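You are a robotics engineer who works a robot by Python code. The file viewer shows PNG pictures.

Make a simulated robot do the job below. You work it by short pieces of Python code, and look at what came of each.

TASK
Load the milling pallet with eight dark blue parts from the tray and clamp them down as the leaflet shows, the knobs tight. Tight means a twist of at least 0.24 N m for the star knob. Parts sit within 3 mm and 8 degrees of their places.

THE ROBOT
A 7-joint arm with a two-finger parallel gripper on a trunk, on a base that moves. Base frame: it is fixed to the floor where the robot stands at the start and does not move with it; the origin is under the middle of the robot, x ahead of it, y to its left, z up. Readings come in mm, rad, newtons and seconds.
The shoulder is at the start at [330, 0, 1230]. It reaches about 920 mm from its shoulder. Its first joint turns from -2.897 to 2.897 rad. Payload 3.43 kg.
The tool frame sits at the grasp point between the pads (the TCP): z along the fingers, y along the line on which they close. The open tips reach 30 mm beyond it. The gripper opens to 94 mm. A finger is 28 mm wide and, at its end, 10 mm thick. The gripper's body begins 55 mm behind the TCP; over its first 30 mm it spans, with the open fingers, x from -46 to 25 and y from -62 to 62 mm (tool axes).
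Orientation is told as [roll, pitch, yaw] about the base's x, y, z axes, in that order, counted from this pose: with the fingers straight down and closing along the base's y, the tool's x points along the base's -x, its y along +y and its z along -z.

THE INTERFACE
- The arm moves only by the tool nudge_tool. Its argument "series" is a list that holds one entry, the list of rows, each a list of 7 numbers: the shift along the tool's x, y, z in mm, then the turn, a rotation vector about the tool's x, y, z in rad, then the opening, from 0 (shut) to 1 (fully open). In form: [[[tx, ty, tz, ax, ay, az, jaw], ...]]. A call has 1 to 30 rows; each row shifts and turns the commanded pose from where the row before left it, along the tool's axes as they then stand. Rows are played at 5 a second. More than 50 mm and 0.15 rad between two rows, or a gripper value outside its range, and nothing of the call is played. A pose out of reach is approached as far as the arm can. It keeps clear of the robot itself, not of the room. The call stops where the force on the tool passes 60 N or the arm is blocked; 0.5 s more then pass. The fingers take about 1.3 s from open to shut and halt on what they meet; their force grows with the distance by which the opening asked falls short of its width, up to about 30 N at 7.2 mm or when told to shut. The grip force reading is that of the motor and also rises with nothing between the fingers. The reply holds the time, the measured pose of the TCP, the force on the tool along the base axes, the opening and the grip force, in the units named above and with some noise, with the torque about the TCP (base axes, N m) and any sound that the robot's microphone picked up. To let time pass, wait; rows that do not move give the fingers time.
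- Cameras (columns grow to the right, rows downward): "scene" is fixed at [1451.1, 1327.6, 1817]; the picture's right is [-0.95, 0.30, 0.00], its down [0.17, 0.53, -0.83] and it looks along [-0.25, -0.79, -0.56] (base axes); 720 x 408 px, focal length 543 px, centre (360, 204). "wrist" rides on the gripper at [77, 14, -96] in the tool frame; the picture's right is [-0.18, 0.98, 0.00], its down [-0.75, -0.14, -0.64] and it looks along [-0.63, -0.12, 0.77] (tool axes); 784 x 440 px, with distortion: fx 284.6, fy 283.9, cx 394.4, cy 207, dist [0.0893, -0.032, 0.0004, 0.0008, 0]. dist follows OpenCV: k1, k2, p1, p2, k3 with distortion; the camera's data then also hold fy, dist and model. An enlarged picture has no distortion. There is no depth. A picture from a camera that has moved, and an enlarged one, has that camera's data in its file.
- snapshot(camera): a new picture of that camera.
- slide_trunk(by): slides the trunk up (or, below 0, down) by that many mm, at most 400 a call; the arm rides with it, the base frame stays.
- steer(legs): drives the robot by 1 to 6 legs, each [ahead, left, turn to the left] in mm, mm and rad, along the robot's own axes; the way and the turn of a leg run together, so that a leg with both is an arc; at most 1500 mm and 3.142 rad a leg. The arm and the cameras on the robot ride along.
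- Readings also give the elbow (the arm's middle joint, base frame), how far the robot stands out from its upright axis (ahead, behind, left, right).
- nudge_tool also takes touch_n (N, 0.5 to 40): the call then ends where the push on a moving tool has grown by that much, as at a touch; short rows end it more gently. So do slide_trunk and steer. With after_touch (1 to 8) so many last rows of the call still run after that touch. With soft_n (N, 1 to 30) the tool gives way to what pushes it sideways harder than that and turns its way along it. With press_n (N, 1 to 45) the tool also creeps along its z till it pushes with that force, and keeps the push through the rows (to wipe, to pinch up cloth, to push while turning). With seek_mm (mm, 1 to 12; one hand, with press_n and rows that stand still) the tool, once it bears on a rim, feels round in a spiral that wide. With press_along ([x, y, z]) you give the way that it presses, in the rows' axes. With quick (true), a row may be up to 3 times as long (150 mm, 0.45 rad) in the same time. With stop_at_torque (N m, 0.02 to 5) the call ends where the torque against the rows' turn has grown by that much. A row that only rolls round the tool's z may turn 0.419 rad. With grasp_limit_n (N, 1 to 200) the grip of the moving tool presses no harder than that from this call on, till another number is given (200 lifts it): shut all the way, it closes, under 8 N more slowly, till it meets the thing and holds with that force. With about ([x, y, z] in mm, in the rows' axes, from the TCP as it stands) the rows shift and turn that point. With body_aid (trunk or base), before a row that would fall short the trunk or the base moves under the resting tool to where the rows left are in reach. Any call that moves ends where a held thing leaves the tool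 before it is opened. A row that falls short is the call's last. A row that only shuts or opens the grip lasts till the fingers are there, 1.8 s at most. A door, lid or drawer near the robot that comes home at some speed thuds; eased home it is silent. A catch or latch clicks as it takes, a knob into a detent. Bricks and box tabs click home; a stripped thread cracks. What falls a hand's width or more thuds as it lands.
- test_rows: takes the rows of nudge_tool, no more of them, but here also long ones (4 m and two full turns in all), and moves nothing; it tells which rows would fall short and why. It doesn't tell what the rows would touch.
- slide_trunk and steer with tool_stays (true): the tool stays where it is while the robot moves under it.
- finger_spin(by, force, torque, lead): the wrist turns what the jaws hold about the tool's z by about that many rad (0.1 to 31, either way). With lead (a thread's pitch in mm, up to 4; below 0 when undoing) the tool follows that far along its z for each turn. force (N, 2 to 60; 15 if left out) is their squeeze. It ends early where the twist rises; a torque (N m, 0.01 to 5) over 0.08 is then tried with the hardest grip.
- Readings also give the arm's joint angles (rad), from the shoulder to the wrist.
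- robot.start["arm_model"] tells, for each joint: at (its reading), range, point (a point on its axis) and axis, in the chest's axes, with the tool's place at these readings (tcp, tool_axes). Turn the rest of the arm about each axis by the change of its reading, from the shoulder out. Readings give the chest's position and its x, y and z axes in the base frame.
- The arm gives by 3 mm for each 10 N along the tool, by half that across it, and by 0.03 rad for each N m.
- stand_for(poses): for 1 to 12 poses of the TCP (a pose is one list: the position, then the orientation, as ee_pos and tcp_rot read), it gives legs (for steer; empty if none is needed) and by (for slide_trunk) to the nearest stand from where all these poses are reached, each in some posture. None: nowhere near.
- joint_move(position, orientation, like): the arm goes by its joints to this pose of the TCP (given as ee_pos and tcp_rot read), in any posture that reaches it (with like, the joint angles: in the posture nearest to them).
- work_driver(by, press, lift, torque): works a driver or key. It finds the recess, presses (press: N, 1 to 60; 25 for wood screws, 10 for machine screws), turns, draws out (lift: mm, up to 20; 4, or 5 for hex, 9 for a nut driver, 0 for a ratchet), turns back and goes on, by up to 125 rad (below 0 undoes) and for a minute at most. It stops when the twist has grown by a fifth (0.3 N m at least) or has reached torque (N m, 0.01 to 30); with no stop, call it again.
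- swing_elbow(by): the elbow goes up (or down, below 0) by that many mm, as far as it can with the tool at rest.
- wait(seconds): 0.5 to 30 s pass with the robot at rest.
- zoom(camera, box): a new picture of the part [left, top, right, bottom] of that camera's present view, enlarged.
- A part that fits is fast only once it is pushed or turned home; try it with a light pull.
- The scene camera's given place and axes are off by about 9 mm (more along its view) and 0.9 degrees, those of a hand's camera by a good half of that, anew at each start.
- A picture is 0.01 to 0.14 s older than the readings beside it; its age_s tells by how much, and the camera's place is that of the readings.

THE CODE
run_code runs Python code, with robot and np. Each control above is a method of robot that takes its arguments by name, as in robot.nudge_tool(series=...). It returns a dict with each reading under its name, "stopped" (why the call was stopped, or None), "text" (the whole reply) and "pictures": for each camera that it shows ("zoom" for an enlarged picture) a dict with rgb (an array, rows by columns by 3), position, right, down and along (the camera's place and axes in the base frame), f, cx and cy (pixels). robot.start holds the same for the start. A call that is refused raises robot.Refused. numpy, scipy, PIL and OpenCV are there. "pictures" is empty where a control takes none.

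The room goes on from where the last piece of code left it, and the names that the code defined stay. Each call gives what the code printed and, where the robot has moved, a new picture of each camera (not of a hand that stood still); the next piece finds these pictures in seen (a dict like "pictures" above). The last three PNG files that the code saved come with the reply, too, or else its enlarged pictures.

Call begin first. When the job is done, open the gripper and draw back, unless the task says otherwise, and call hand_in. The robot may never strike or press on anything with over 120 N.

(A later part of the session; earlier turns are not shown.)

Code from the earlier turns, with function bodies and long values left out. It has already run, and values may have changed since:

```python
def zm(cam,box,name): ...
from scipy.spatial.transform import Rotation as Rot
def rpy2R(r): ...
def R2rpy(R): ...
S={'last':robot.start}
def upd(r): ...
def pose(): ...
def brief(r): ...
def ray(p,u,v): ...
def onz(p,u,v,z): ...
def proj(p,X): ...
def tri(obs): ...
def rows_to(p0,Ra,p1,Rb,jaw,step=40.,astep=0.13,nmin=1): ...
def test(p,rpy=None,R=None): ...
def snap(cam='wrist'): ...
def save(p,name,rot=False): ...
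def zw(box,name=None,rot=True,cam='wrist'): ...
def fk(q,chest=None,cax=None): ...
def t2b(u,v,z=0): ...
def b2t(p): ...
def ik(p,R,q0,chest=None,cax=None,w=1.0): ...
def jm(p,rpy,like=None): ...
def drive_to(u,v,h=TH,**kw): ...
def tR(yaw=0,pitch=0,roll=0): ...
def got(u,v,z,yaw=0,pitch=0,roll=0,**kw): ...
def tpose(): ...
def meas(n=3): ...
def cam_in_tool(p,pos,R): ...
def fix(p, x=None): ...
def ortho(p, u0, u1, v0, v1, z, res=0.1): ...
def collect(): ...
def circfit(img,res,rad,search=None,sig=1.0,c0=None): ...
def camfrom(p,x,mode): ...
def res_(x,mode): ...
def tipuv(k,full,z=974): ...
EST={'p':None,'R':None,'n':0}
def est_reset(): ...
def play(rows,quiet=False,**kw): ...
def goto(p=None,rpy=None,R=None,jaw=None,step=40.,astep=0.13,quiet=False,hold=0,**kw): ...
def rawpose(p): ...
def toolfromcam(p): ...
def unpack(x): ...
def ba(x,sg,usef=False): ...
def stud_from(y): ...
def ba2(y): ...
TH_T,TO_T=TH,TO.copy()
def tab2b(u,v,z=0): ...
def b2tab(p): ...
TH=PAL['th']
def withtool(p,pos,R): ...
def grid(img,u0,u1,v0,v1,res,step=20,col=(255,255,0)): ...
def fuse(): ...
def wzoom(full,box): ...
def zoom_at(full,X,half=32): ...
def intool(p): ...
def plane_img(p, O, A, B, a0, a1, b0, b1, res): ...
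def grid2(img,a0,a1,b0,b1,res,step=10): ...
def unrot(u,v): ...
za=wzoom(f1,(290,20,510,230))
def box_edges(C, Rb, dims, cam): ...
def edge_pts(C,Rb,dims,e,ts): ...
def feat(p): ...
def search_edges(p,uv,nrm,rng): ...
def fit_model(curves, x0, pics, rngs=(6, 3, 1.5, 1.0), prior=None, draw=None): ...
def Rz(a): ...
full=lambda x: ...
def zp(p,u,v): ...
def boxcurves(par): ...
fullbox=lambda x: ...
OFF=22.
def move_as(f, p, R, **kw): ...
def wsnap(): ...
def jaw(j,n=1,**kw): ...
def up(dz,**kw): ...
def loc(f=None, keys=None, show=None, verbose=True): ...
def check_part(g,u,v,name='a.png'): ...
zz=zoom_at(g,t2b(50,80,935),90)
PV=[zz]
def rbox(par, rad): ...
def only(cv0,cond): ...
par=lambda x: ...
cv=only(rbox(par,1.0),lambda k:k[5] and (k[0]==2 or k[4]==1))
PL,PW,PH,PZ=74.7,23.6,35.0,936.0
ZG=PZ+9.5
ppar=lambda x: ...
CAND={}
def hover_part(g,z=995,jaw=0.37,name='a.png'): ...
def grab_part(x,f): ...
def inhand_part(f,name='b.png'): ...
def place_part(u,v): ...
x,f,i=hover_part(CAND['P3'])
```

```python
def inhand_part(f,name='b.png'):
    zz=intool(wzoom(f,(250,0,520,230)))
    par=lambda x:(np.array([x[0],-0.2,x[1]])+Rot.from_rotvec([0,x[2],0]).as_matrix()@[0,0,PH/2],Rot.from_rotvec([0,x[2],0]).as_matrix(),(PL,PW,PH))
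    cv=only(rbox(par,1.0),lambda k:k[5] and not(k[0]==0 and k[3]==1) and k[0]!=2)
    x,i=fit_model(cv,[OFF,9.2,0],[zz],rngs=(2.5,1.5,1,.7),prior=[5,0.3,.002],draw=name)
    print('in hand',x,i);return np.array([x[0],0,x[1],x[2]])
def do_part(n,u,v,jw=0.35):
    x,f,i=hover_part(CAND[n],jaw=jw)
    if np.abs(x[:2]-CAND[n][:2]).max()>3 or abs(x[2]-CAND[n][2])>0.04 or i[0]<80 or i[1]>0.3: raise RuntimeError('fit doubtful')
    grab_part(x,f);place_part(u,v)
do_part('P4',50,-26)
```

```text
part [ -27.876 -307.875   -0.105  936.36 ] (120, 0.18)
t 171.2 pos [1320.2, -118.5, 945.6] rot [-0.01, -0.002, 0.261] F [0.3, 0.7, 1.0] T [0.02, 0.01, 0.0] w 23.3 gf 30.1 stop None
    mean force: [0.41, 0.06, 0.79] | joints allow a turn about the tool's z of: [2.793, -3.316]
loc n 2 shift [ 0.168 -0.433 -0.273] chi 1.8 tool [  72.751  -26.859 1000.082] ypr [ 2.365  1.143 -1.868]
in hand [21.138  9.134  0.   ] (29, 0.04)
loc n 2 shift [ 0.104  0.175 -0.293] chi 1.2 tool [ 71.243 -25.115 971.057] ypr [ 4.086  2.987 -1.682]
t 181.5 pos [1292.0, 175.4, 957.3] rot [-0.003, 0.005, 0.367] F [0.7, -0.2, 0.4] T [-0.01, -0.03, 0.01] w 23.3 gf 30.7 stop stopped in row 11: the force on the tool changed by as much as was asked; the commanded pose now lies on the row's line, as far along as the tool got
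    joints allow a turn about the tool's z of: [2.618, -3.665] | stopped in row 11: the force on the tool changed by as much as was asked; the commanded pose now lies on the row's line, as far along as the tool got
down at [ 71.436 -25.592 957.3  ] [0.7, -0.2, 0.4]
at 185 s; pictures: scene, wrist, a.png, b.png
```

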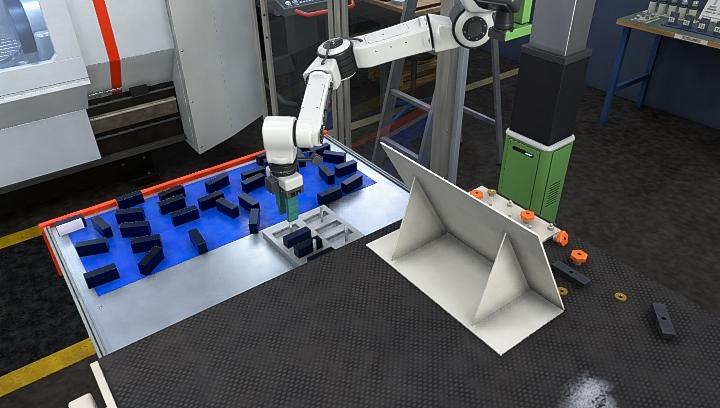

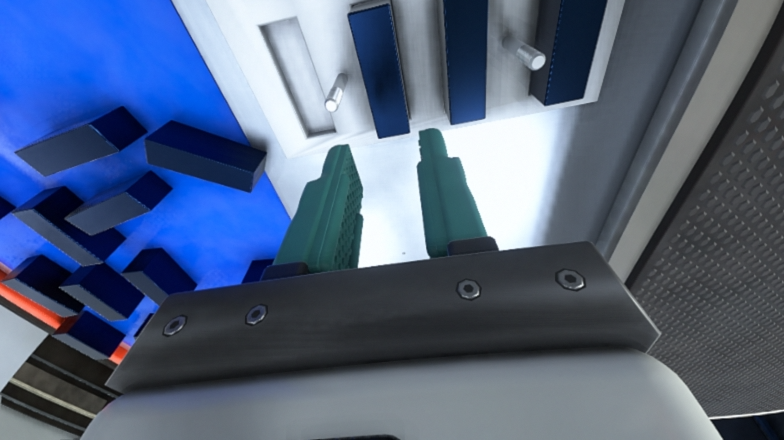

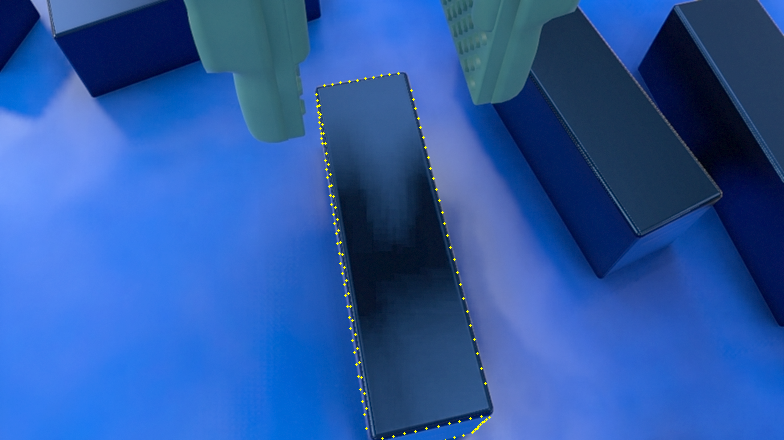

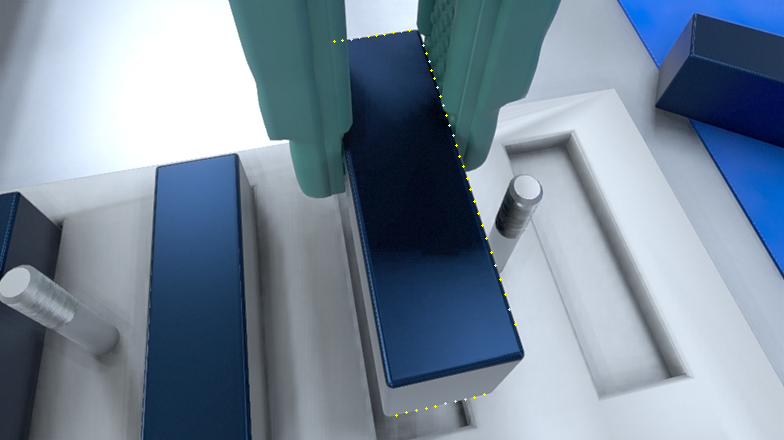

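```python
if b2t(S['last']['ee_pos'])[2]>1030 and S['last']['width']>28: do_part('P6',50,-86,0.4)
else: print('skipped')
```

```text
part [  92.451 -184.393    0.971  937.35 ] (132, 0.12)
t 192.3 pos [1373.1, 56.0, 945.6] rot [-0.001, 0.001, 1.331] F [0.2, 0.0, 1.4] T [-0.01, -0.02, 0.04] w 23.5 gf 29.8 stop None
    mean force: [-0.11, -0.41, 0.51] | joints allow a turn about the tool's z of: [3.665, -2.269]
loc n 2 shift [-0.358  0.396 -0.078] chi 1.5 tool [ 71.937 -86.247 999.415] ypr [-2.978  0.755  3.079]
in hand [21.292  8.993  0.   ] (31, 0.08)
loc n 1 shift [0.063 0.271 0.119] chi 0.6 tool [ 71.886 -85.586 971.648] ypr [ 1.453 -1.154 -3.718]
t 202.4 pos [1312.5, 119.3, 956.8] rot [-0.002, 0.002, 0.365] F [-0.6, 0.3, -1.5] T [0.05, 0.02, -0.02] w 23.2 gf 30.4 stop stopped in row 11: the force on the tool changed by as much as was asked; the commanded pose now lies on the row's line, as far along as the tool got
    joints allow a turn about the tool's z of: [2.443, -3.665] | stopped in row 11: the force on the tool changed by as much as was asked; the commanded pose now lies on the row's line, as far along as the tool got
down at [ 70.606 -85.315 956.8  ] [-0.6, 0.3, -1.5]
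at 205 s; pictures: scene, wrist, a.png, b.png
```

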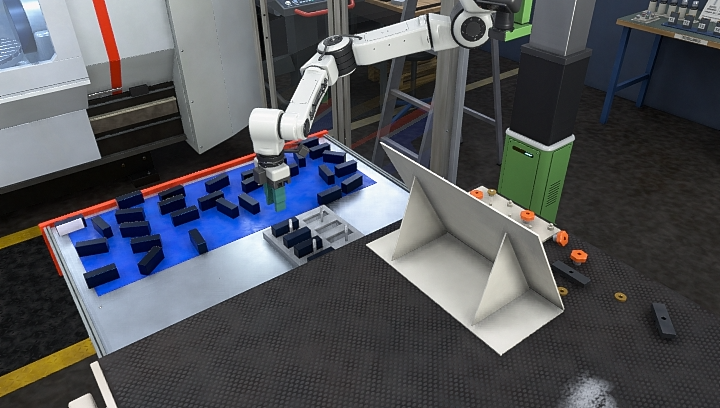

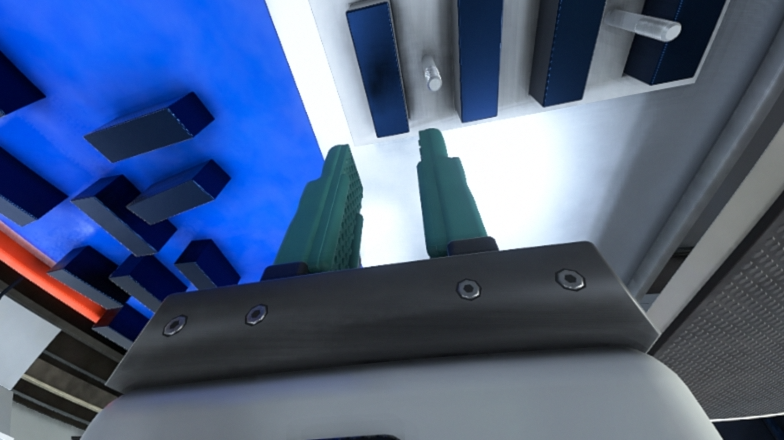

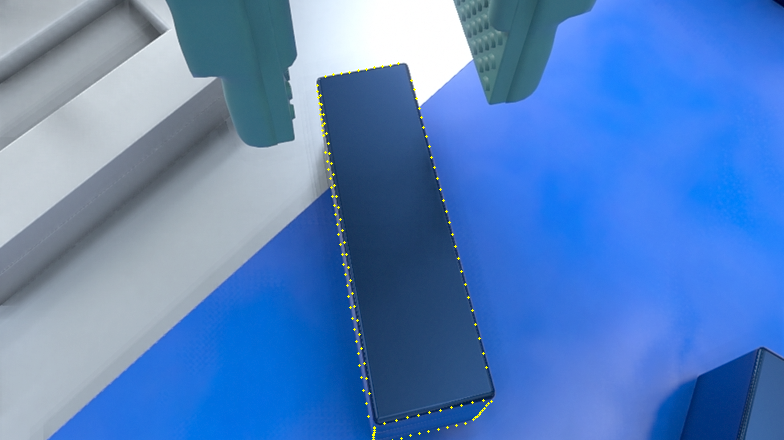

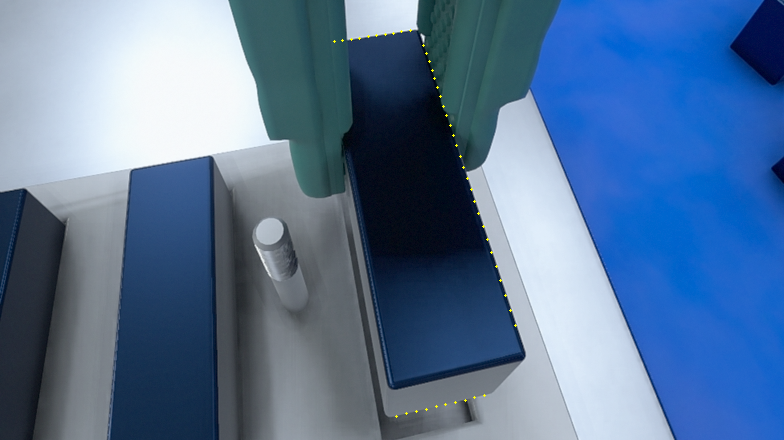

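```python
do_part('P7',-50,86,0.37)
```

```text
part [  61.354 -271.913    1.685  936.189] (138, 0.18)
t 213.6 pos [1361.2, -39.2, 947.2] rot [-0.003, -0.007, 2.046] F [0.2, -0.4, 0.2] T [0.01, -0.01, -0.02] w 23.3 gf 30.0 stop None
    mean force: [-0.07, 0.33, 0.03] | joints allow a turn about the tool's z of: [4.538, -1.571]
loc n 2 shift [ 0.023  0.484 -0.107] chi 1.1 tool [-27.461  86.813 998.847] ypr [ 4.484 -1.883 -5.097]
in hand [22.194  9.137  0.   ] (28, 0.03)
loc n 2 shift [ 0.315  0.244 -0.322] chi 2.4 tool [-27.534  85.53  971.383] ypr [-5.229  1.924 -0.567]
t 224.6 pos [1160.4, 243.8, 957.4] rot [-0.001, 0.003, 0.358] F [-0.3, -0.8, -1.6] T [0.02, -0.02, 0.02] w 23.3 gf 30.4 stop stopped in row 11: the force on the tool changed by as much as was asked; the commanded pose now lies on the row's line, as far along as the tool got
    joints allow a turn about the tool's z of: [2.443, -4.363] | stopped in row 11: the force on the tool changed by as much as was asked; the commanded pose now lies on the row's line, as far along as the tool got
down at [-27.162  85.202 957.4  ] [-0.3, -0.8, -1.6]
at 228 s; pictures: scene, wrist, a.png, b.png
```

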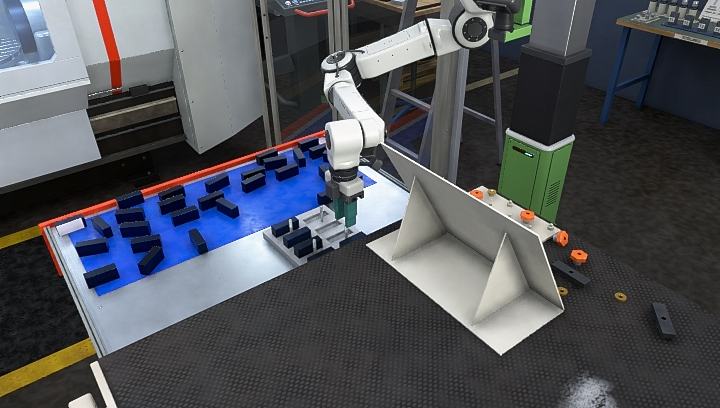

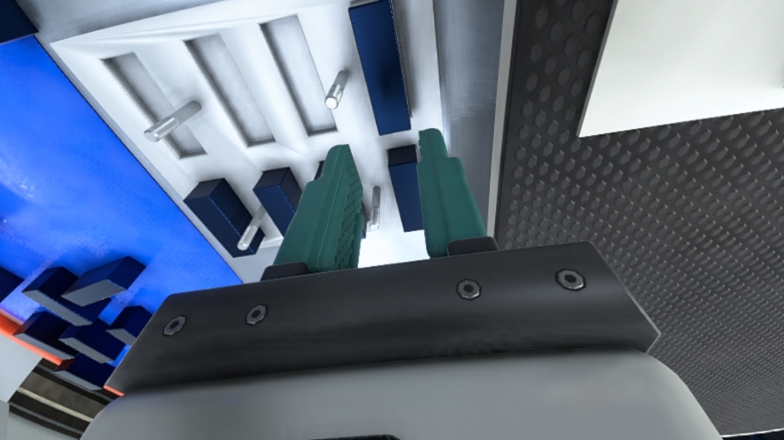

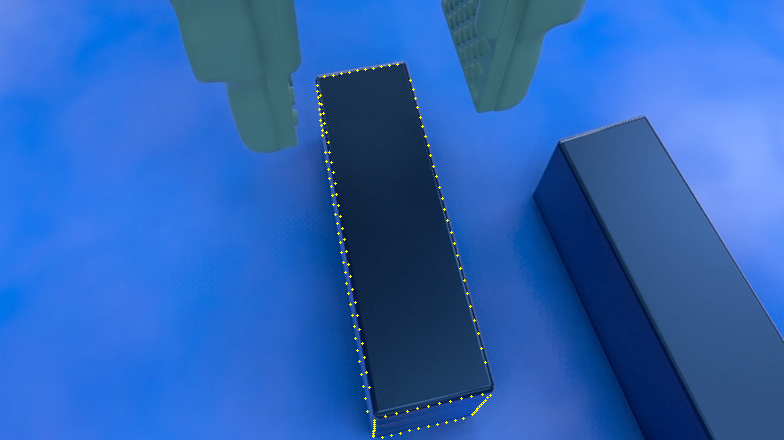

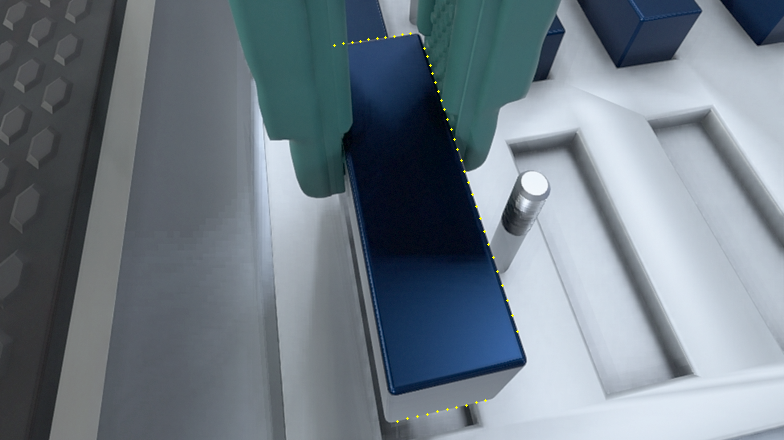

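```python
do_part('P8',-50,26,0.37)
do_part('P5',-50,-26,0.37)
```

```text
t 231.6 pos [1419.1, -37.8, 1031.5] rot [-0.004, -0.004, 2.155] F [0.0, 0.0, 0.4] T [0.01, 0.01, 0.04] w 34.4 gf 0.0 stop None
    out of reach, approached as far as the arm can: row 1 (row 1: the arm is stretched; short by 12.0 mm and 0.0 rad) | joints allow a turn about the tool's z of: [4.887, -1.047]
part [ 121.784 -291.404    1.792  934.366] (120, 0.4)
Traceback (most recent call last):
  File "code48", line 1, in <module>
    do_part('P8',-50,26,0.37)
    ~~~~~~~^^^^^^^^^^^^^^^^^^
  File "code45", line 9, in do_part
    if np.abs(x[:2]-CAND[n][:2]).max()>3 or abs(x[2]-CAND[n][2])>0.04 or i[0]<80 or i[1]>0.3: raise RuntimeError('fit doubtful')
                                                                                              ^^^^^^^^^^^^^^^^^^^^^^^^^^^^^^^^^^
RuntimeError: fit doubtful
at 232 s; pictures: scene, wrist, a.png
```

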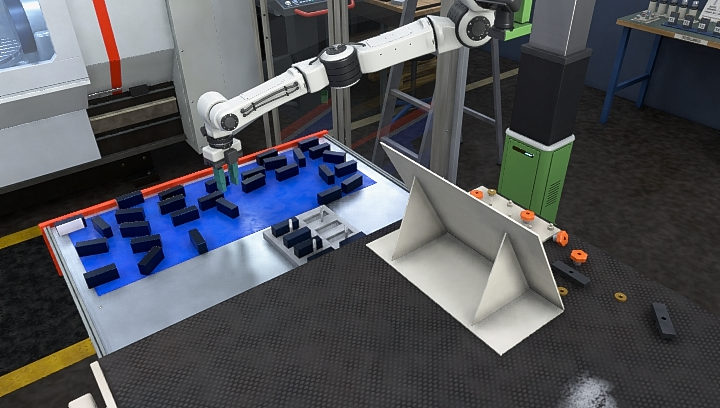

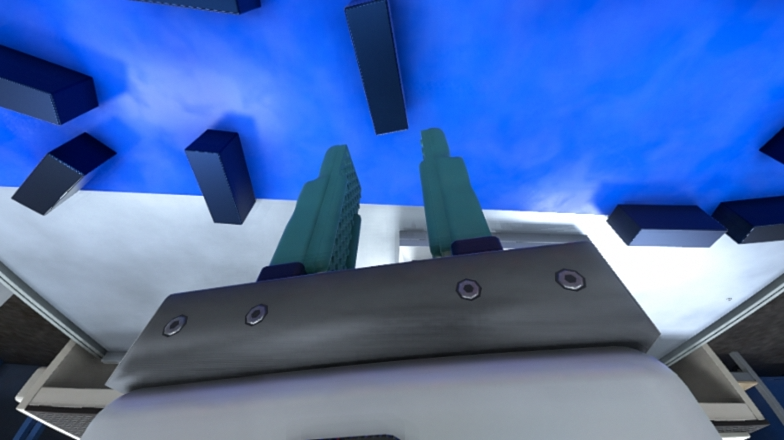

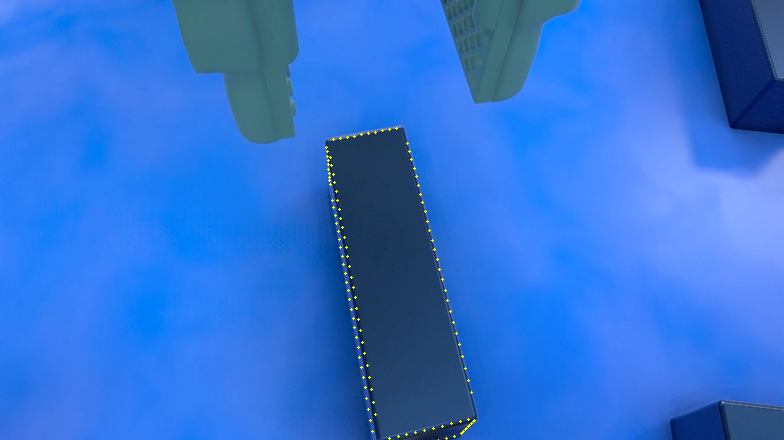

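```python
print(S['last']['chest position'],S['last']['joint angles'])
got(20,-290,1050,1.2,quiet=True)
do_part('P5',-50,26,0.37)
print(S['last']['chest position'],S['last']['joint angles'],b2t(S['last']['elbow']))
```

```text
[721.9, -10.1, 1397.5] [0.499, 1.351, -1.644, 0.419, 1.553, -1.335, -1.878]
part [-123.336 -356.938    0.005  937.508] (134, 0.17)
t 240.8 pos [1248.9, -196.2, 945.6] rot [-0.004, 0.005, 0.364] F [0.4, 0.0, -0.2] T [0.01, 0.0, -0.02] w 23.6 gf 30.5 stop None
    mean force: [0.18, 0.09, 0.01] | joints allow a turn about the tool's z of: [3.316, -3.142]
loc n 2 shift [-0.102  0.294 -0.43 ] chi 1.2 tool [-27.907  25.944 999.896] ypr [-2.659 -0.397  2.131]
in hand [22.781  9.292 -0.   ] (30, 0.06)
loc n 2 shift [-0.071  0.147 -0.281] chi 5.0 tool [-26.965  26.25  970.935] ypr [ 3.579  0.981 -4.529]
t 251.6 pos [1180.6, 188.8, 958.4] rot [-0.002, 0.003, 0.365] F [-0.7, 0.1, 0.3] T [-0.03, 0.06, 0.04] w 23.5 gf 30.0 stop stopped in row 11: the force on the tool changed by as much as was asked; the commanded pose now lies on the row's line, as far along as the tool got
    joints allow a turn about the tool's z of: [2.443, -4.189] | stopped in row 11: the force on the tool changed by as much as was asked; the commanded pose now lies on the row's line, as far along as the tool got
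down at [-27.881  26.614 958.4  ] [-0.7, 0.1, 0.3]
[722.0, -10.2, 1395.8] [0.791, 1.025, -1.536, 1.883, 1.056, -1.763, 1.014] [-282.011 -198.952 1203.6  ]
at 255 s; pictures: scene, wrist, a.png, b.png
```

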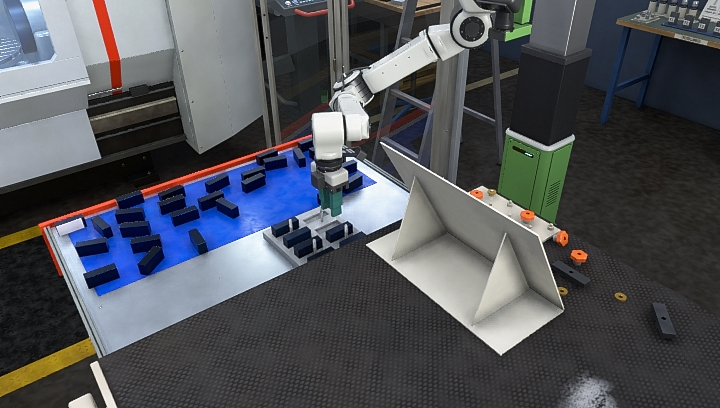

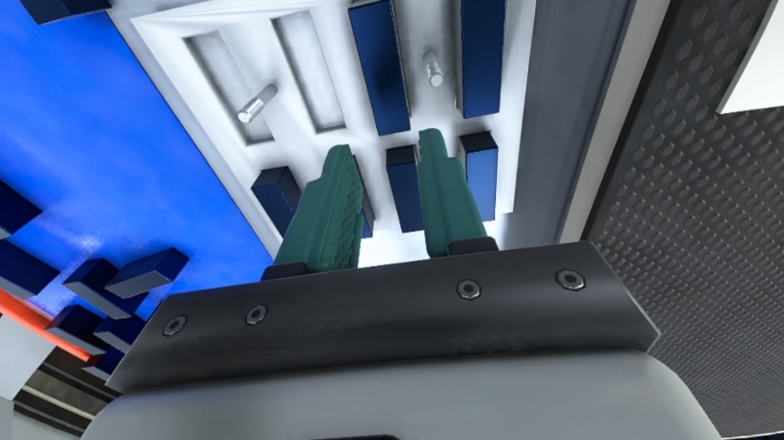

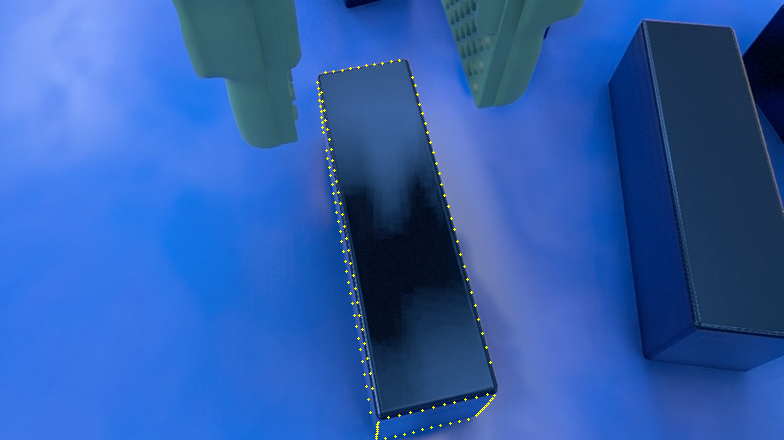

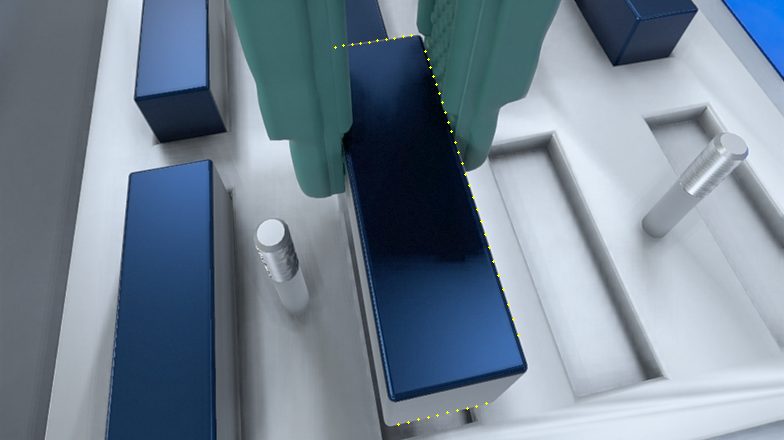

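```python
def elbow_up(by=150):
    r=upd(robot.swing_elbow(by=by));print('elbow',b2t(r['elbow']),r['joint angles'],r['stopped'])
    if np.linalg.norm(np.array(r['ee_pos'])-EST['p'])>3: est_reset()
got(-100,-150,1090,0,quiet=True)
elbow_up(130)
got(-220,-240,1120,0,0.2,jaw=1.0,quiet=True,hold=3)
f=wsnap();zq=wzoom(f,(220,0,560,230))
save(grid(ortho(zq,-320,-80,-400,-100,936,0.4),-320,-80,-400,-100,0.4,20),'a.png')
```

```text
elbow [-375.964 -336.185 1379.4  ] [1.229, 1.588, -1.862, 2.135, 1.426, -1.316, 0.902] None
at 259 s; pictures: scene, wrist, a.png
```

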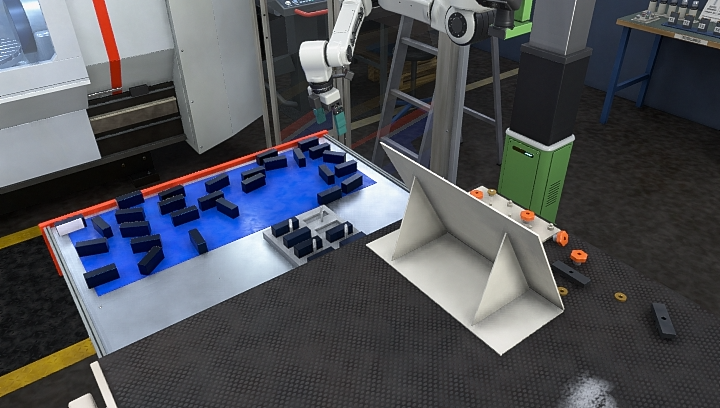

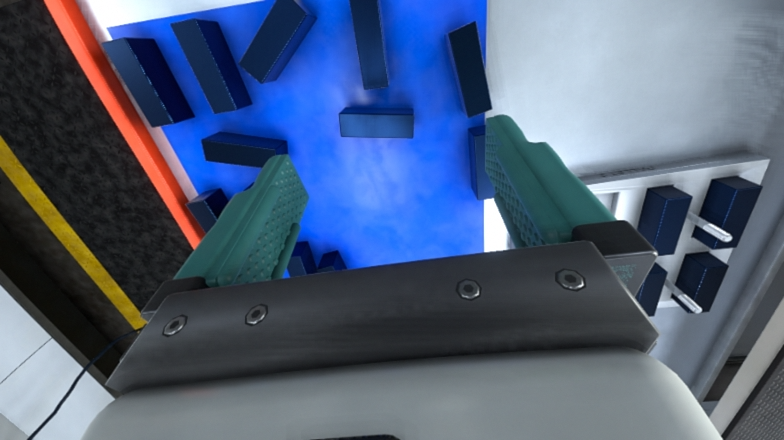

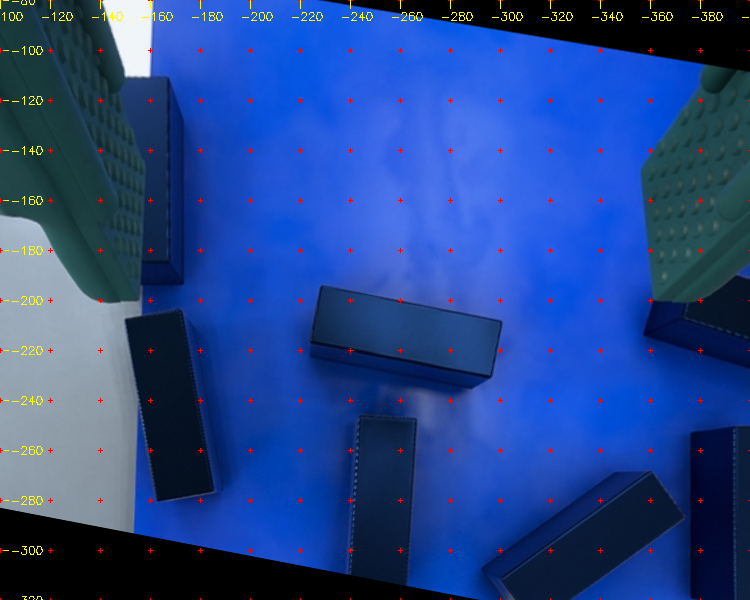

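```python
for n,g0 in dict(Q1=[-212,-262,1.385],Q2=[-242,-168,0.17]).items():
    x,i=fit_model(rbox(ppar,1.0),g0+[PZ],[zq],rngs=(4,2,1.5),prior=[20,20,1,0.3]);CAND[n]=x;print(n,x,i)
do_part('Q1',-50,-26,0.37)
```

```text
Q1 [-212.26  -262.78     1.376  935.839] (118, 0.16)
Q2 [-241.855 -167.605    0.177  934.186] (119, 0.14)
part [-211.965 -262.73     1.369  935.991] (136, 0.17)
t 266.6 pos [1107.7, -125.0, 944.8] rot [0.002, 0.0, 1.732] F [0.0, 0.0, 0.2] T [-0.01, 0.03, -0.01] w 23.4 gf 30.2 stop None
    mean force: [-0.12, 0.04, -0.17] | joints allow a turn about the tool's z of: [4.538, -2.618]
loc n 2 shift [ 0.482 -0.488 -0.16 ] chi 1.6 tool [-26.824 -26.461 999.159] ypr [ 5.613 -1.925 -1.939]
in hand [21.834  8.705  0.   ] (30, 0.04)
loc n 2 shift [0.225 0.024 0.127] chi 0.6 tool [-28.974 -25.941 972.012] ypr [-3.653  3.49   3.668]
t 277.7 pos [1199.1, 139.5, 956.9] rot [0.003, 0.005, 0.361] F [-1.3, -0.9, -0.9] T [-0.01, -0.01, 0.05] w 23.4 gf 30.3 stop stopped in row 11: the force on the tool changed by as much as was asked; the commanded pose now lies on the row's line, as far along as the tool got
    joints allow a turn about the tool's z of: [2.618, -4.189] | stopped in row 11: the force on the tool changed by as much as was asked; the commanded pose now lies on the row's line, as far along as the tool got
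down at [-28.158 -26.042 956.9  ] [-1.3, -0.9, -0.9]
at 281 s; pictures: scene, wrist, a.png, b.png
```

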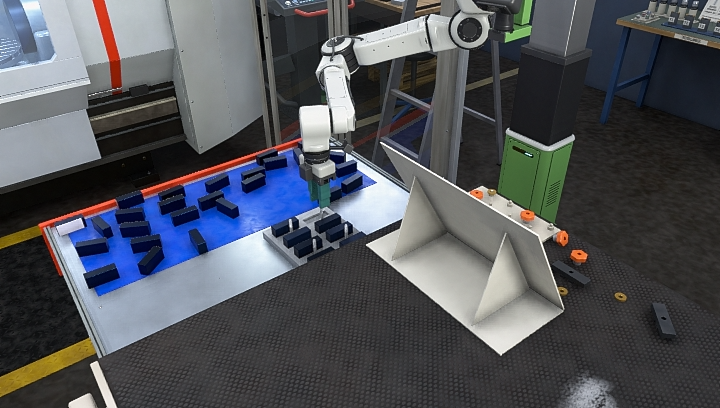

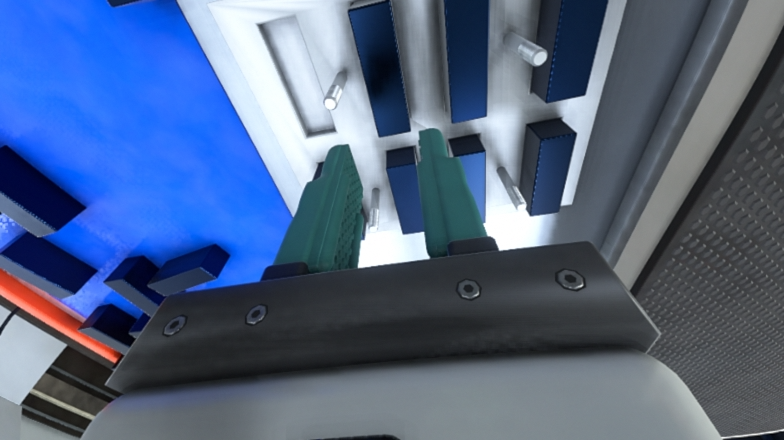

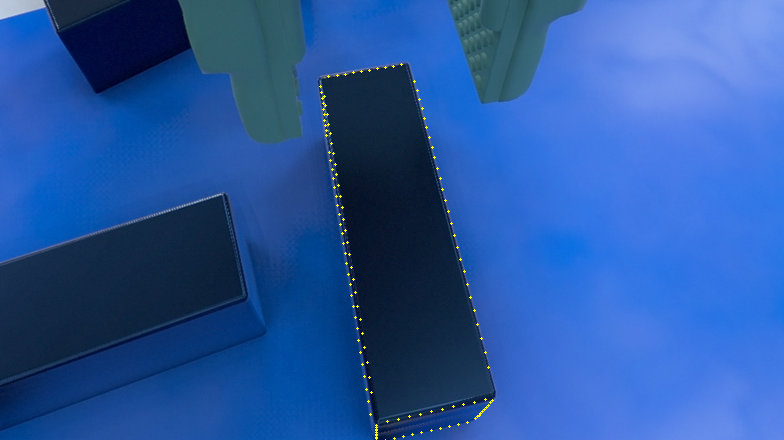

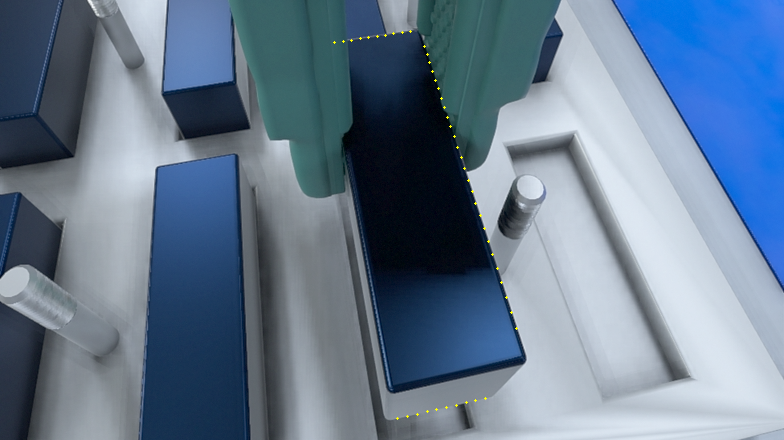

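```python
if b2t(S['last']['ee_pos'])[2]>1030 and S['last']['width']>28 and abs(b2t(S['last']['ee_pos'])[1]+26)<5: do_part('Q2',-50,-86,0.37)
else: print('skipped')
```

```text
part [-241.316 -168.171    0.183  936.333] (134, 0.25)
t 287.7 pos [1069.2, -58.3, 946.2] rot [0.003, 0.003, 0.545] F [-0.2, -0.2, 0.5] T [0.01, -0.01, -0.01] w 23.3 gf 29.8 stop None
    mean force: [0.19, -0.08, -0.08] | joints allow a turn about the tool's z of: [2.967, -4.014]
loc n 2 shift [ 0.176  0.082 -0.404] chi 1.5 tool [-27.74  -85.761 998.276] ypr [-2.919 -3.209 -2.208]
in hand [22.77   9.398  0.   ] (32, 0.04)
loc n 1 shift [-0.586 -0.373 -0.387] chi 1.6 tool [-27.779 -85.924 972.734] ypr [-1.998  3.691  3.79 ]
t 296.6 pos [1221.8, 84.9, 965.0] rot [0.004, 0.006, 0.361] F [-1.0, -0.3, -2.3] T [0.04, 0.01, -0.02] w 23.3 gf 30.0 stop stopped in row 6: the force on the tool changed by as much as was asked; the commanded pose now lies on the row's line, as far along as the tool got
    joints allow a turn about the tool's z of: [2.793, -4.014] | stopped in row 6: the force on the tool changed by as much as was asked; the commanded pose now lies on the row's line, as far along as the tool got
down at [-26.398 -85.146 965.   ] [-1.0, -0.3, -2.3]
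Traceback (most recent call last):
  File "code52", line 1, in <module>
    if b2t(S['last']['ee_pos'])[2]>1030 and S['last']['width']>28 and abs(b2t(S['last']['ee_pos'])[1]+26)<5: do_part('Q2',-50,-86,0.37)
                                                                                                             ~~~~~~~^^^^^^^^^^^^^^^^^^^
  File "code45", line 10, in do_part
    grab_part(x,f);place_part(u,v)
                   ~~~~~~~~~~^^^^^
  File "code43", line 43, in place_part
    if z>960: raise RuntimeError('not seated')
              ^^^^^^^^^^^^^^^^^^^^^^^^^^^^^^^^
RuntimeError: not seated
at 297 s; pictures: scene, wrist, a.png, b.png
```

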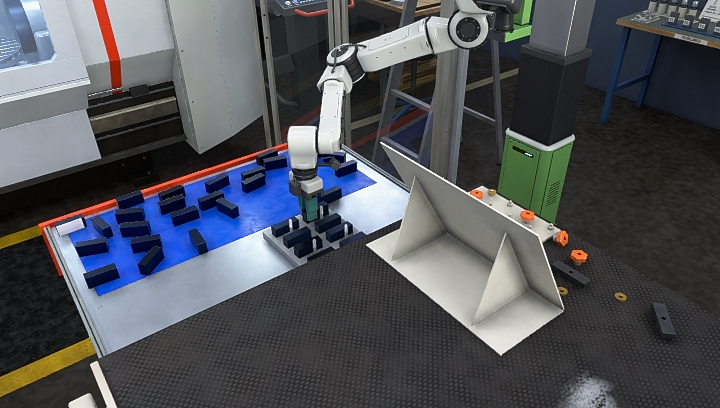

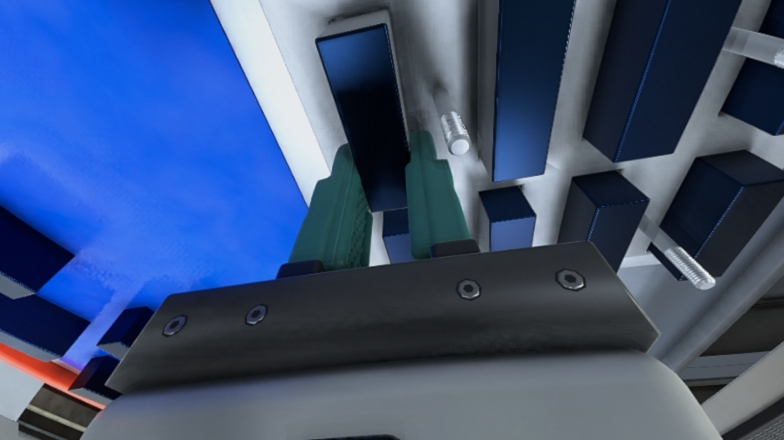

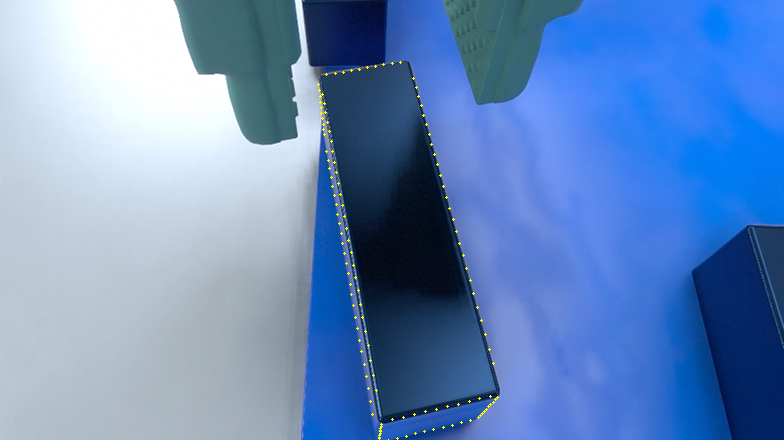

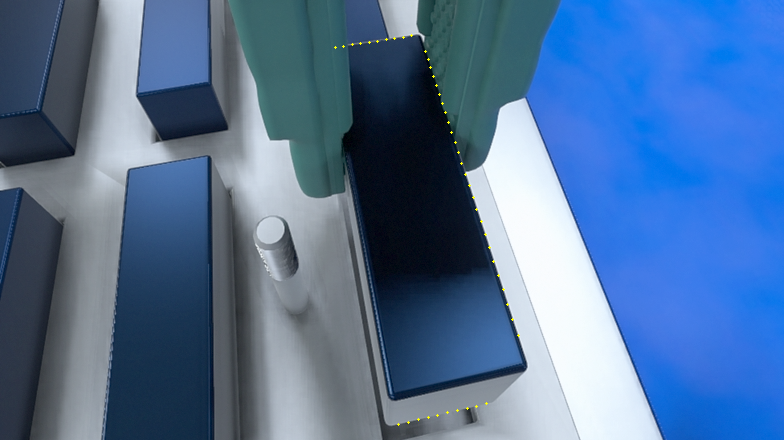

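```python
g=loc(show='c.png');h=inhand_part(g)
z2=wzoom(g,(290,0,420,73));save((255*(z2['rgb']/255.)**0.7).astype(np.uint8),'a.png',True)
```

```text
loc n 1 shift [ 0.09  -0.374 -0.087] chi 0.8 tool [-26.531 -85.549 965.616] ypr [-2.558  5.406  4.435]
in hand [22.675  9.174 -0.   ] (33, 0.06)
at 297 s; pictures: c.png, b.png, a.png
```

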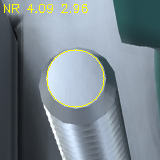

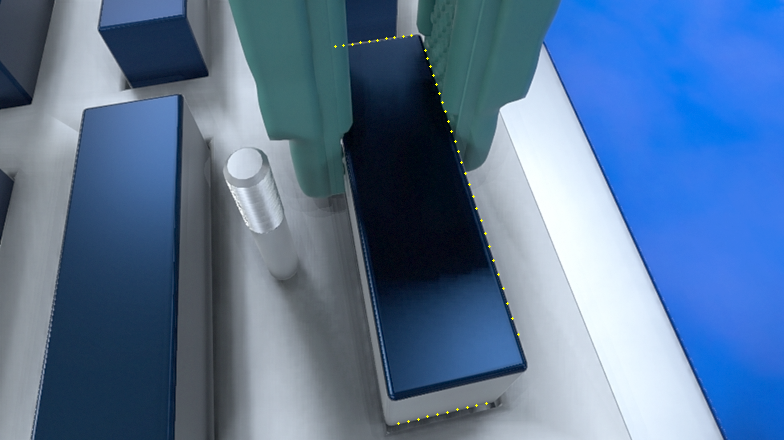

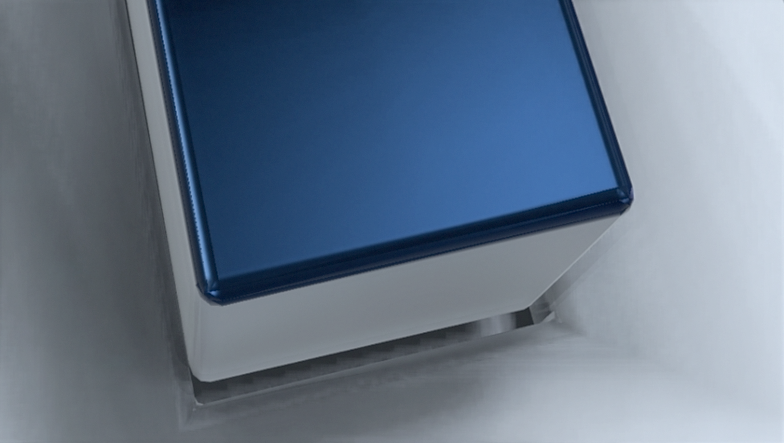

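```python
move_as(g,t2b(-27.7,-86.1,969),tR(0),quiet=True,hold=1)
g=loc()
r=goto(EST['p']+[0,0,-15],step=1.5,touch_n=6,quiet=True);print(b2t(r['ee_pos']))
if b2t(r['ee_pos'])[2]<959.5:
    jaw(0.35,3,quiet=True);up(35,step=10,quiet=True);up(50,quiet=True,hold=1)
    got(-50,-10,1090,0,0.0,jaw=1.0,quiet=True,hold=2)
    g=loc();save(wzoom(g,(240,0,600,230)),'a.png',True)
```

```text
loc n 1 shift [-0.195 -0.504 -0.272] chi 1.2 tool [-28.447 -86.537 970.461] ypr [ 6.026 -5.619 -1.893]
t 299.8 pos [1220.7, 83.8, 957.6] rot [0.0, 0.001, 0.368] F [1.3, 0.4, -1.3] T [0.02, -0.02, -0.02] w 23.3 gf 30.2 stop stopped in row 10: the force on the tool changed by as much as was asked; the commanded pose now lies on the row's line, as far along as the tool got
    joints allow a turn about the tool's z of: [2.793, -4.014] | stopped in row 10: the force on the tool changed by as much as was asked; the commanded pose now lies on the row's line, as far along as the tool got
[-27.818 -85.782 957.6  ]
loc n 4 shift [ 0.576 -0.181  0.177] chi 2.0 tool [ -49.202  -10.657 1089.373] ypr [3.56  1.476 3.771]
at 304 s; pictures: scene, wrist, a.png
```

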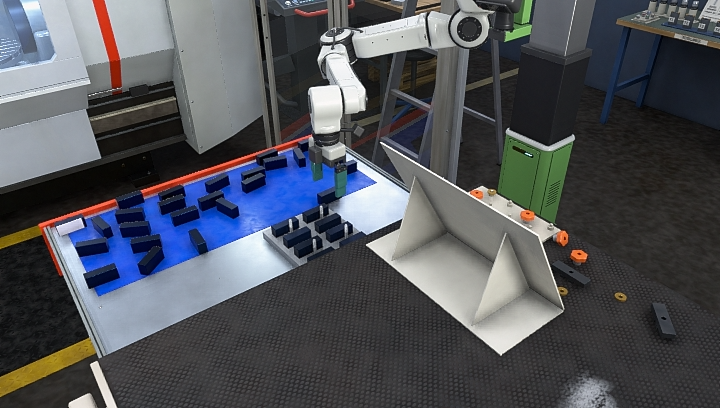

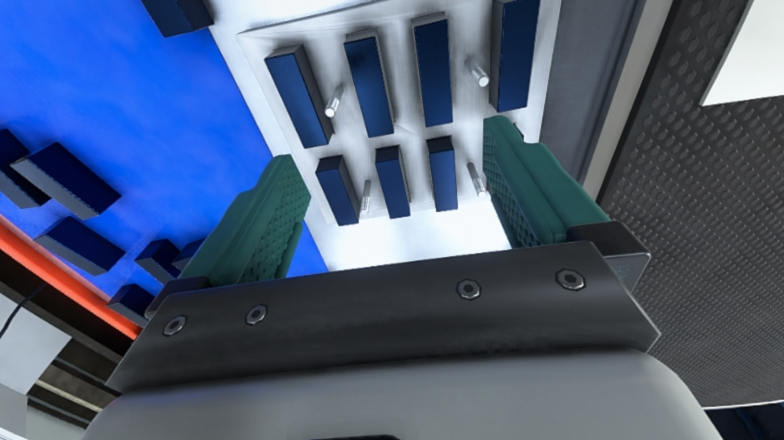

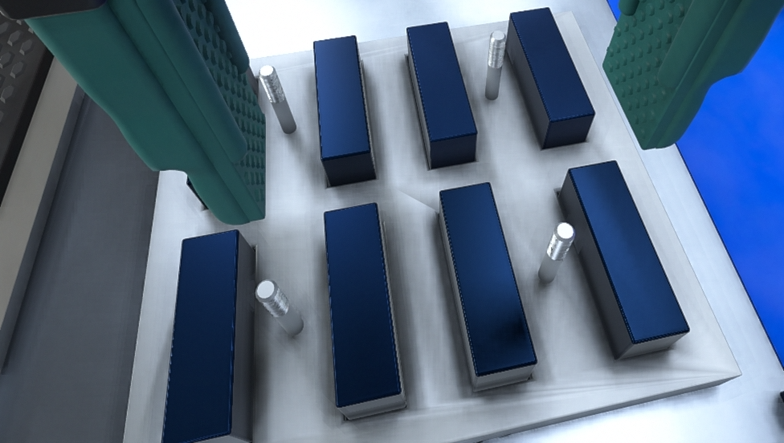

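```python
def drive_to(u,v,h=TH_T,**kw):
    # u,v: base centre in the table's frame
    x,y,th=S['last']['robot x, y, heading']
    tgt=tab2b(u,v)[:2];legs=[];dth=h-th
    if abs(dth)>0.03: legs.append([0,0,float(dth)]);th=h
    d=tgt-np.array([x,y]);c,s=np.cos(th),np.sin(th)
    legs.append([float(c*d[0]+s*d[1]),float(-s*d[0]+c*d[1]),0])
    r=upd(robot.steer(legs=legs,**kw));est_reset()
    x,y,th=r['robot x, y, heading'];print('base(table)',b2tab([x,y,0]),th,'tcp',b2t(r['ee_pos']),r['stopped']);return r
got(-190,-60,1200,0,quiet=True)
print(S['last']['joint angles'],b2t(S['last']['elbow']))
r=drive_to(-600,-170)
r=drive_to(-600,280)
print(b2t(r['elbow']),b2t(r['chest position']))
got(-330,380,1200,0,0.15,quiet=True,hold=2)
k1=wsnap()
save(grid(ortho(k1,-480,-180,120,700,1010,0.6),-480,-180,120,700,0.6,50),'a.png')
```

```text
[1.267, 1.518, -1.484, 2.545, 1.614, -1.665, 1.258] [-385.216 -339.4   1375.6  ]
base(table) [-600.556 -169.951    0.   ] 0.348 tcp [-385.488  -57.723 1200.8  ] None
base(table) [-596.647  274.699    0.   ] 0.347 tcp [-376.165  390.032 1201.4  ] None
[-574.388  105.908 1374.2  ] [-713.151  452.693 1389.6  ]
at 312 s; pictures: scene, wrist, a.png
```

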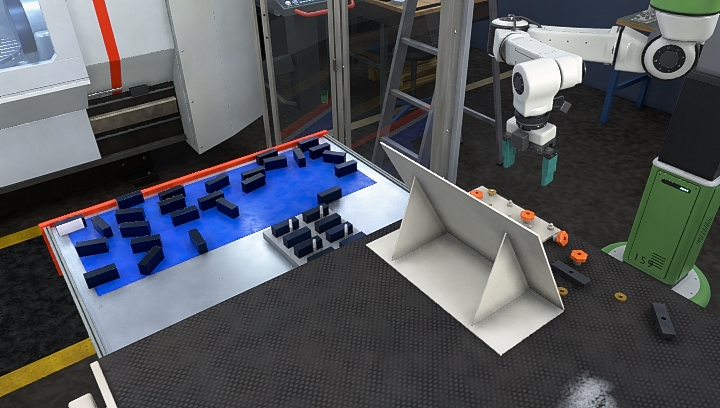

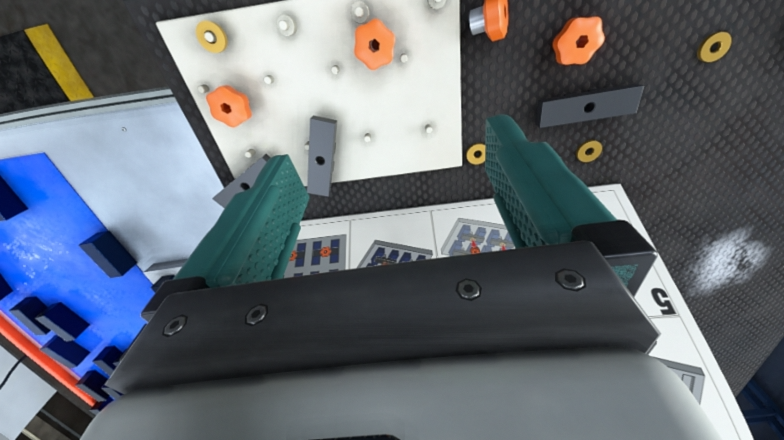

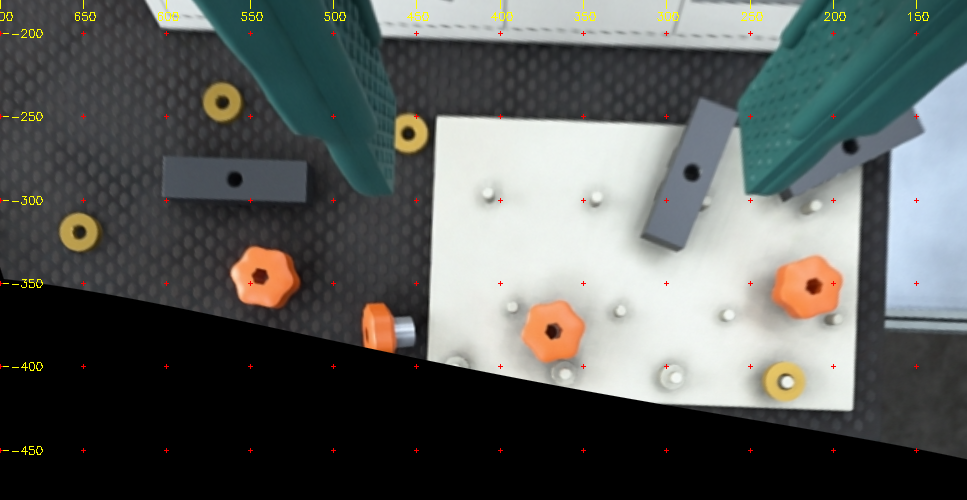

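```python
got(-310,250,1110,0,0.0,quiet=True,hold=2)
k2=wsnap();s2a=wzoom(k2,(230,0,520,200));save(s2a,'a.png',True)
print(S['last']['joint angles'],b2t(S['last']['elbow']))
got(-310,210,1100,1.2,0.0,quiet=True,hold=2)
k3=wsnap();s2b=wzoom(k3,(250,10,520,230));save(s2b,'b.png',True)
got(-330,220,1085,0.5,-0.3,quiet=True,hold=2)
k4=wsnap();s2c=wzoom(k4,(230,0,520,200));save(s2c,'c.png',True)
```

```text
[1.395, 1.389, -1.688, 2.15, 1.354, -1.578, 0.75] [-619.312   98.956 1321.2  ]
at 318 s; pictures: scene, wrist, a.png, b.png, c.png
```

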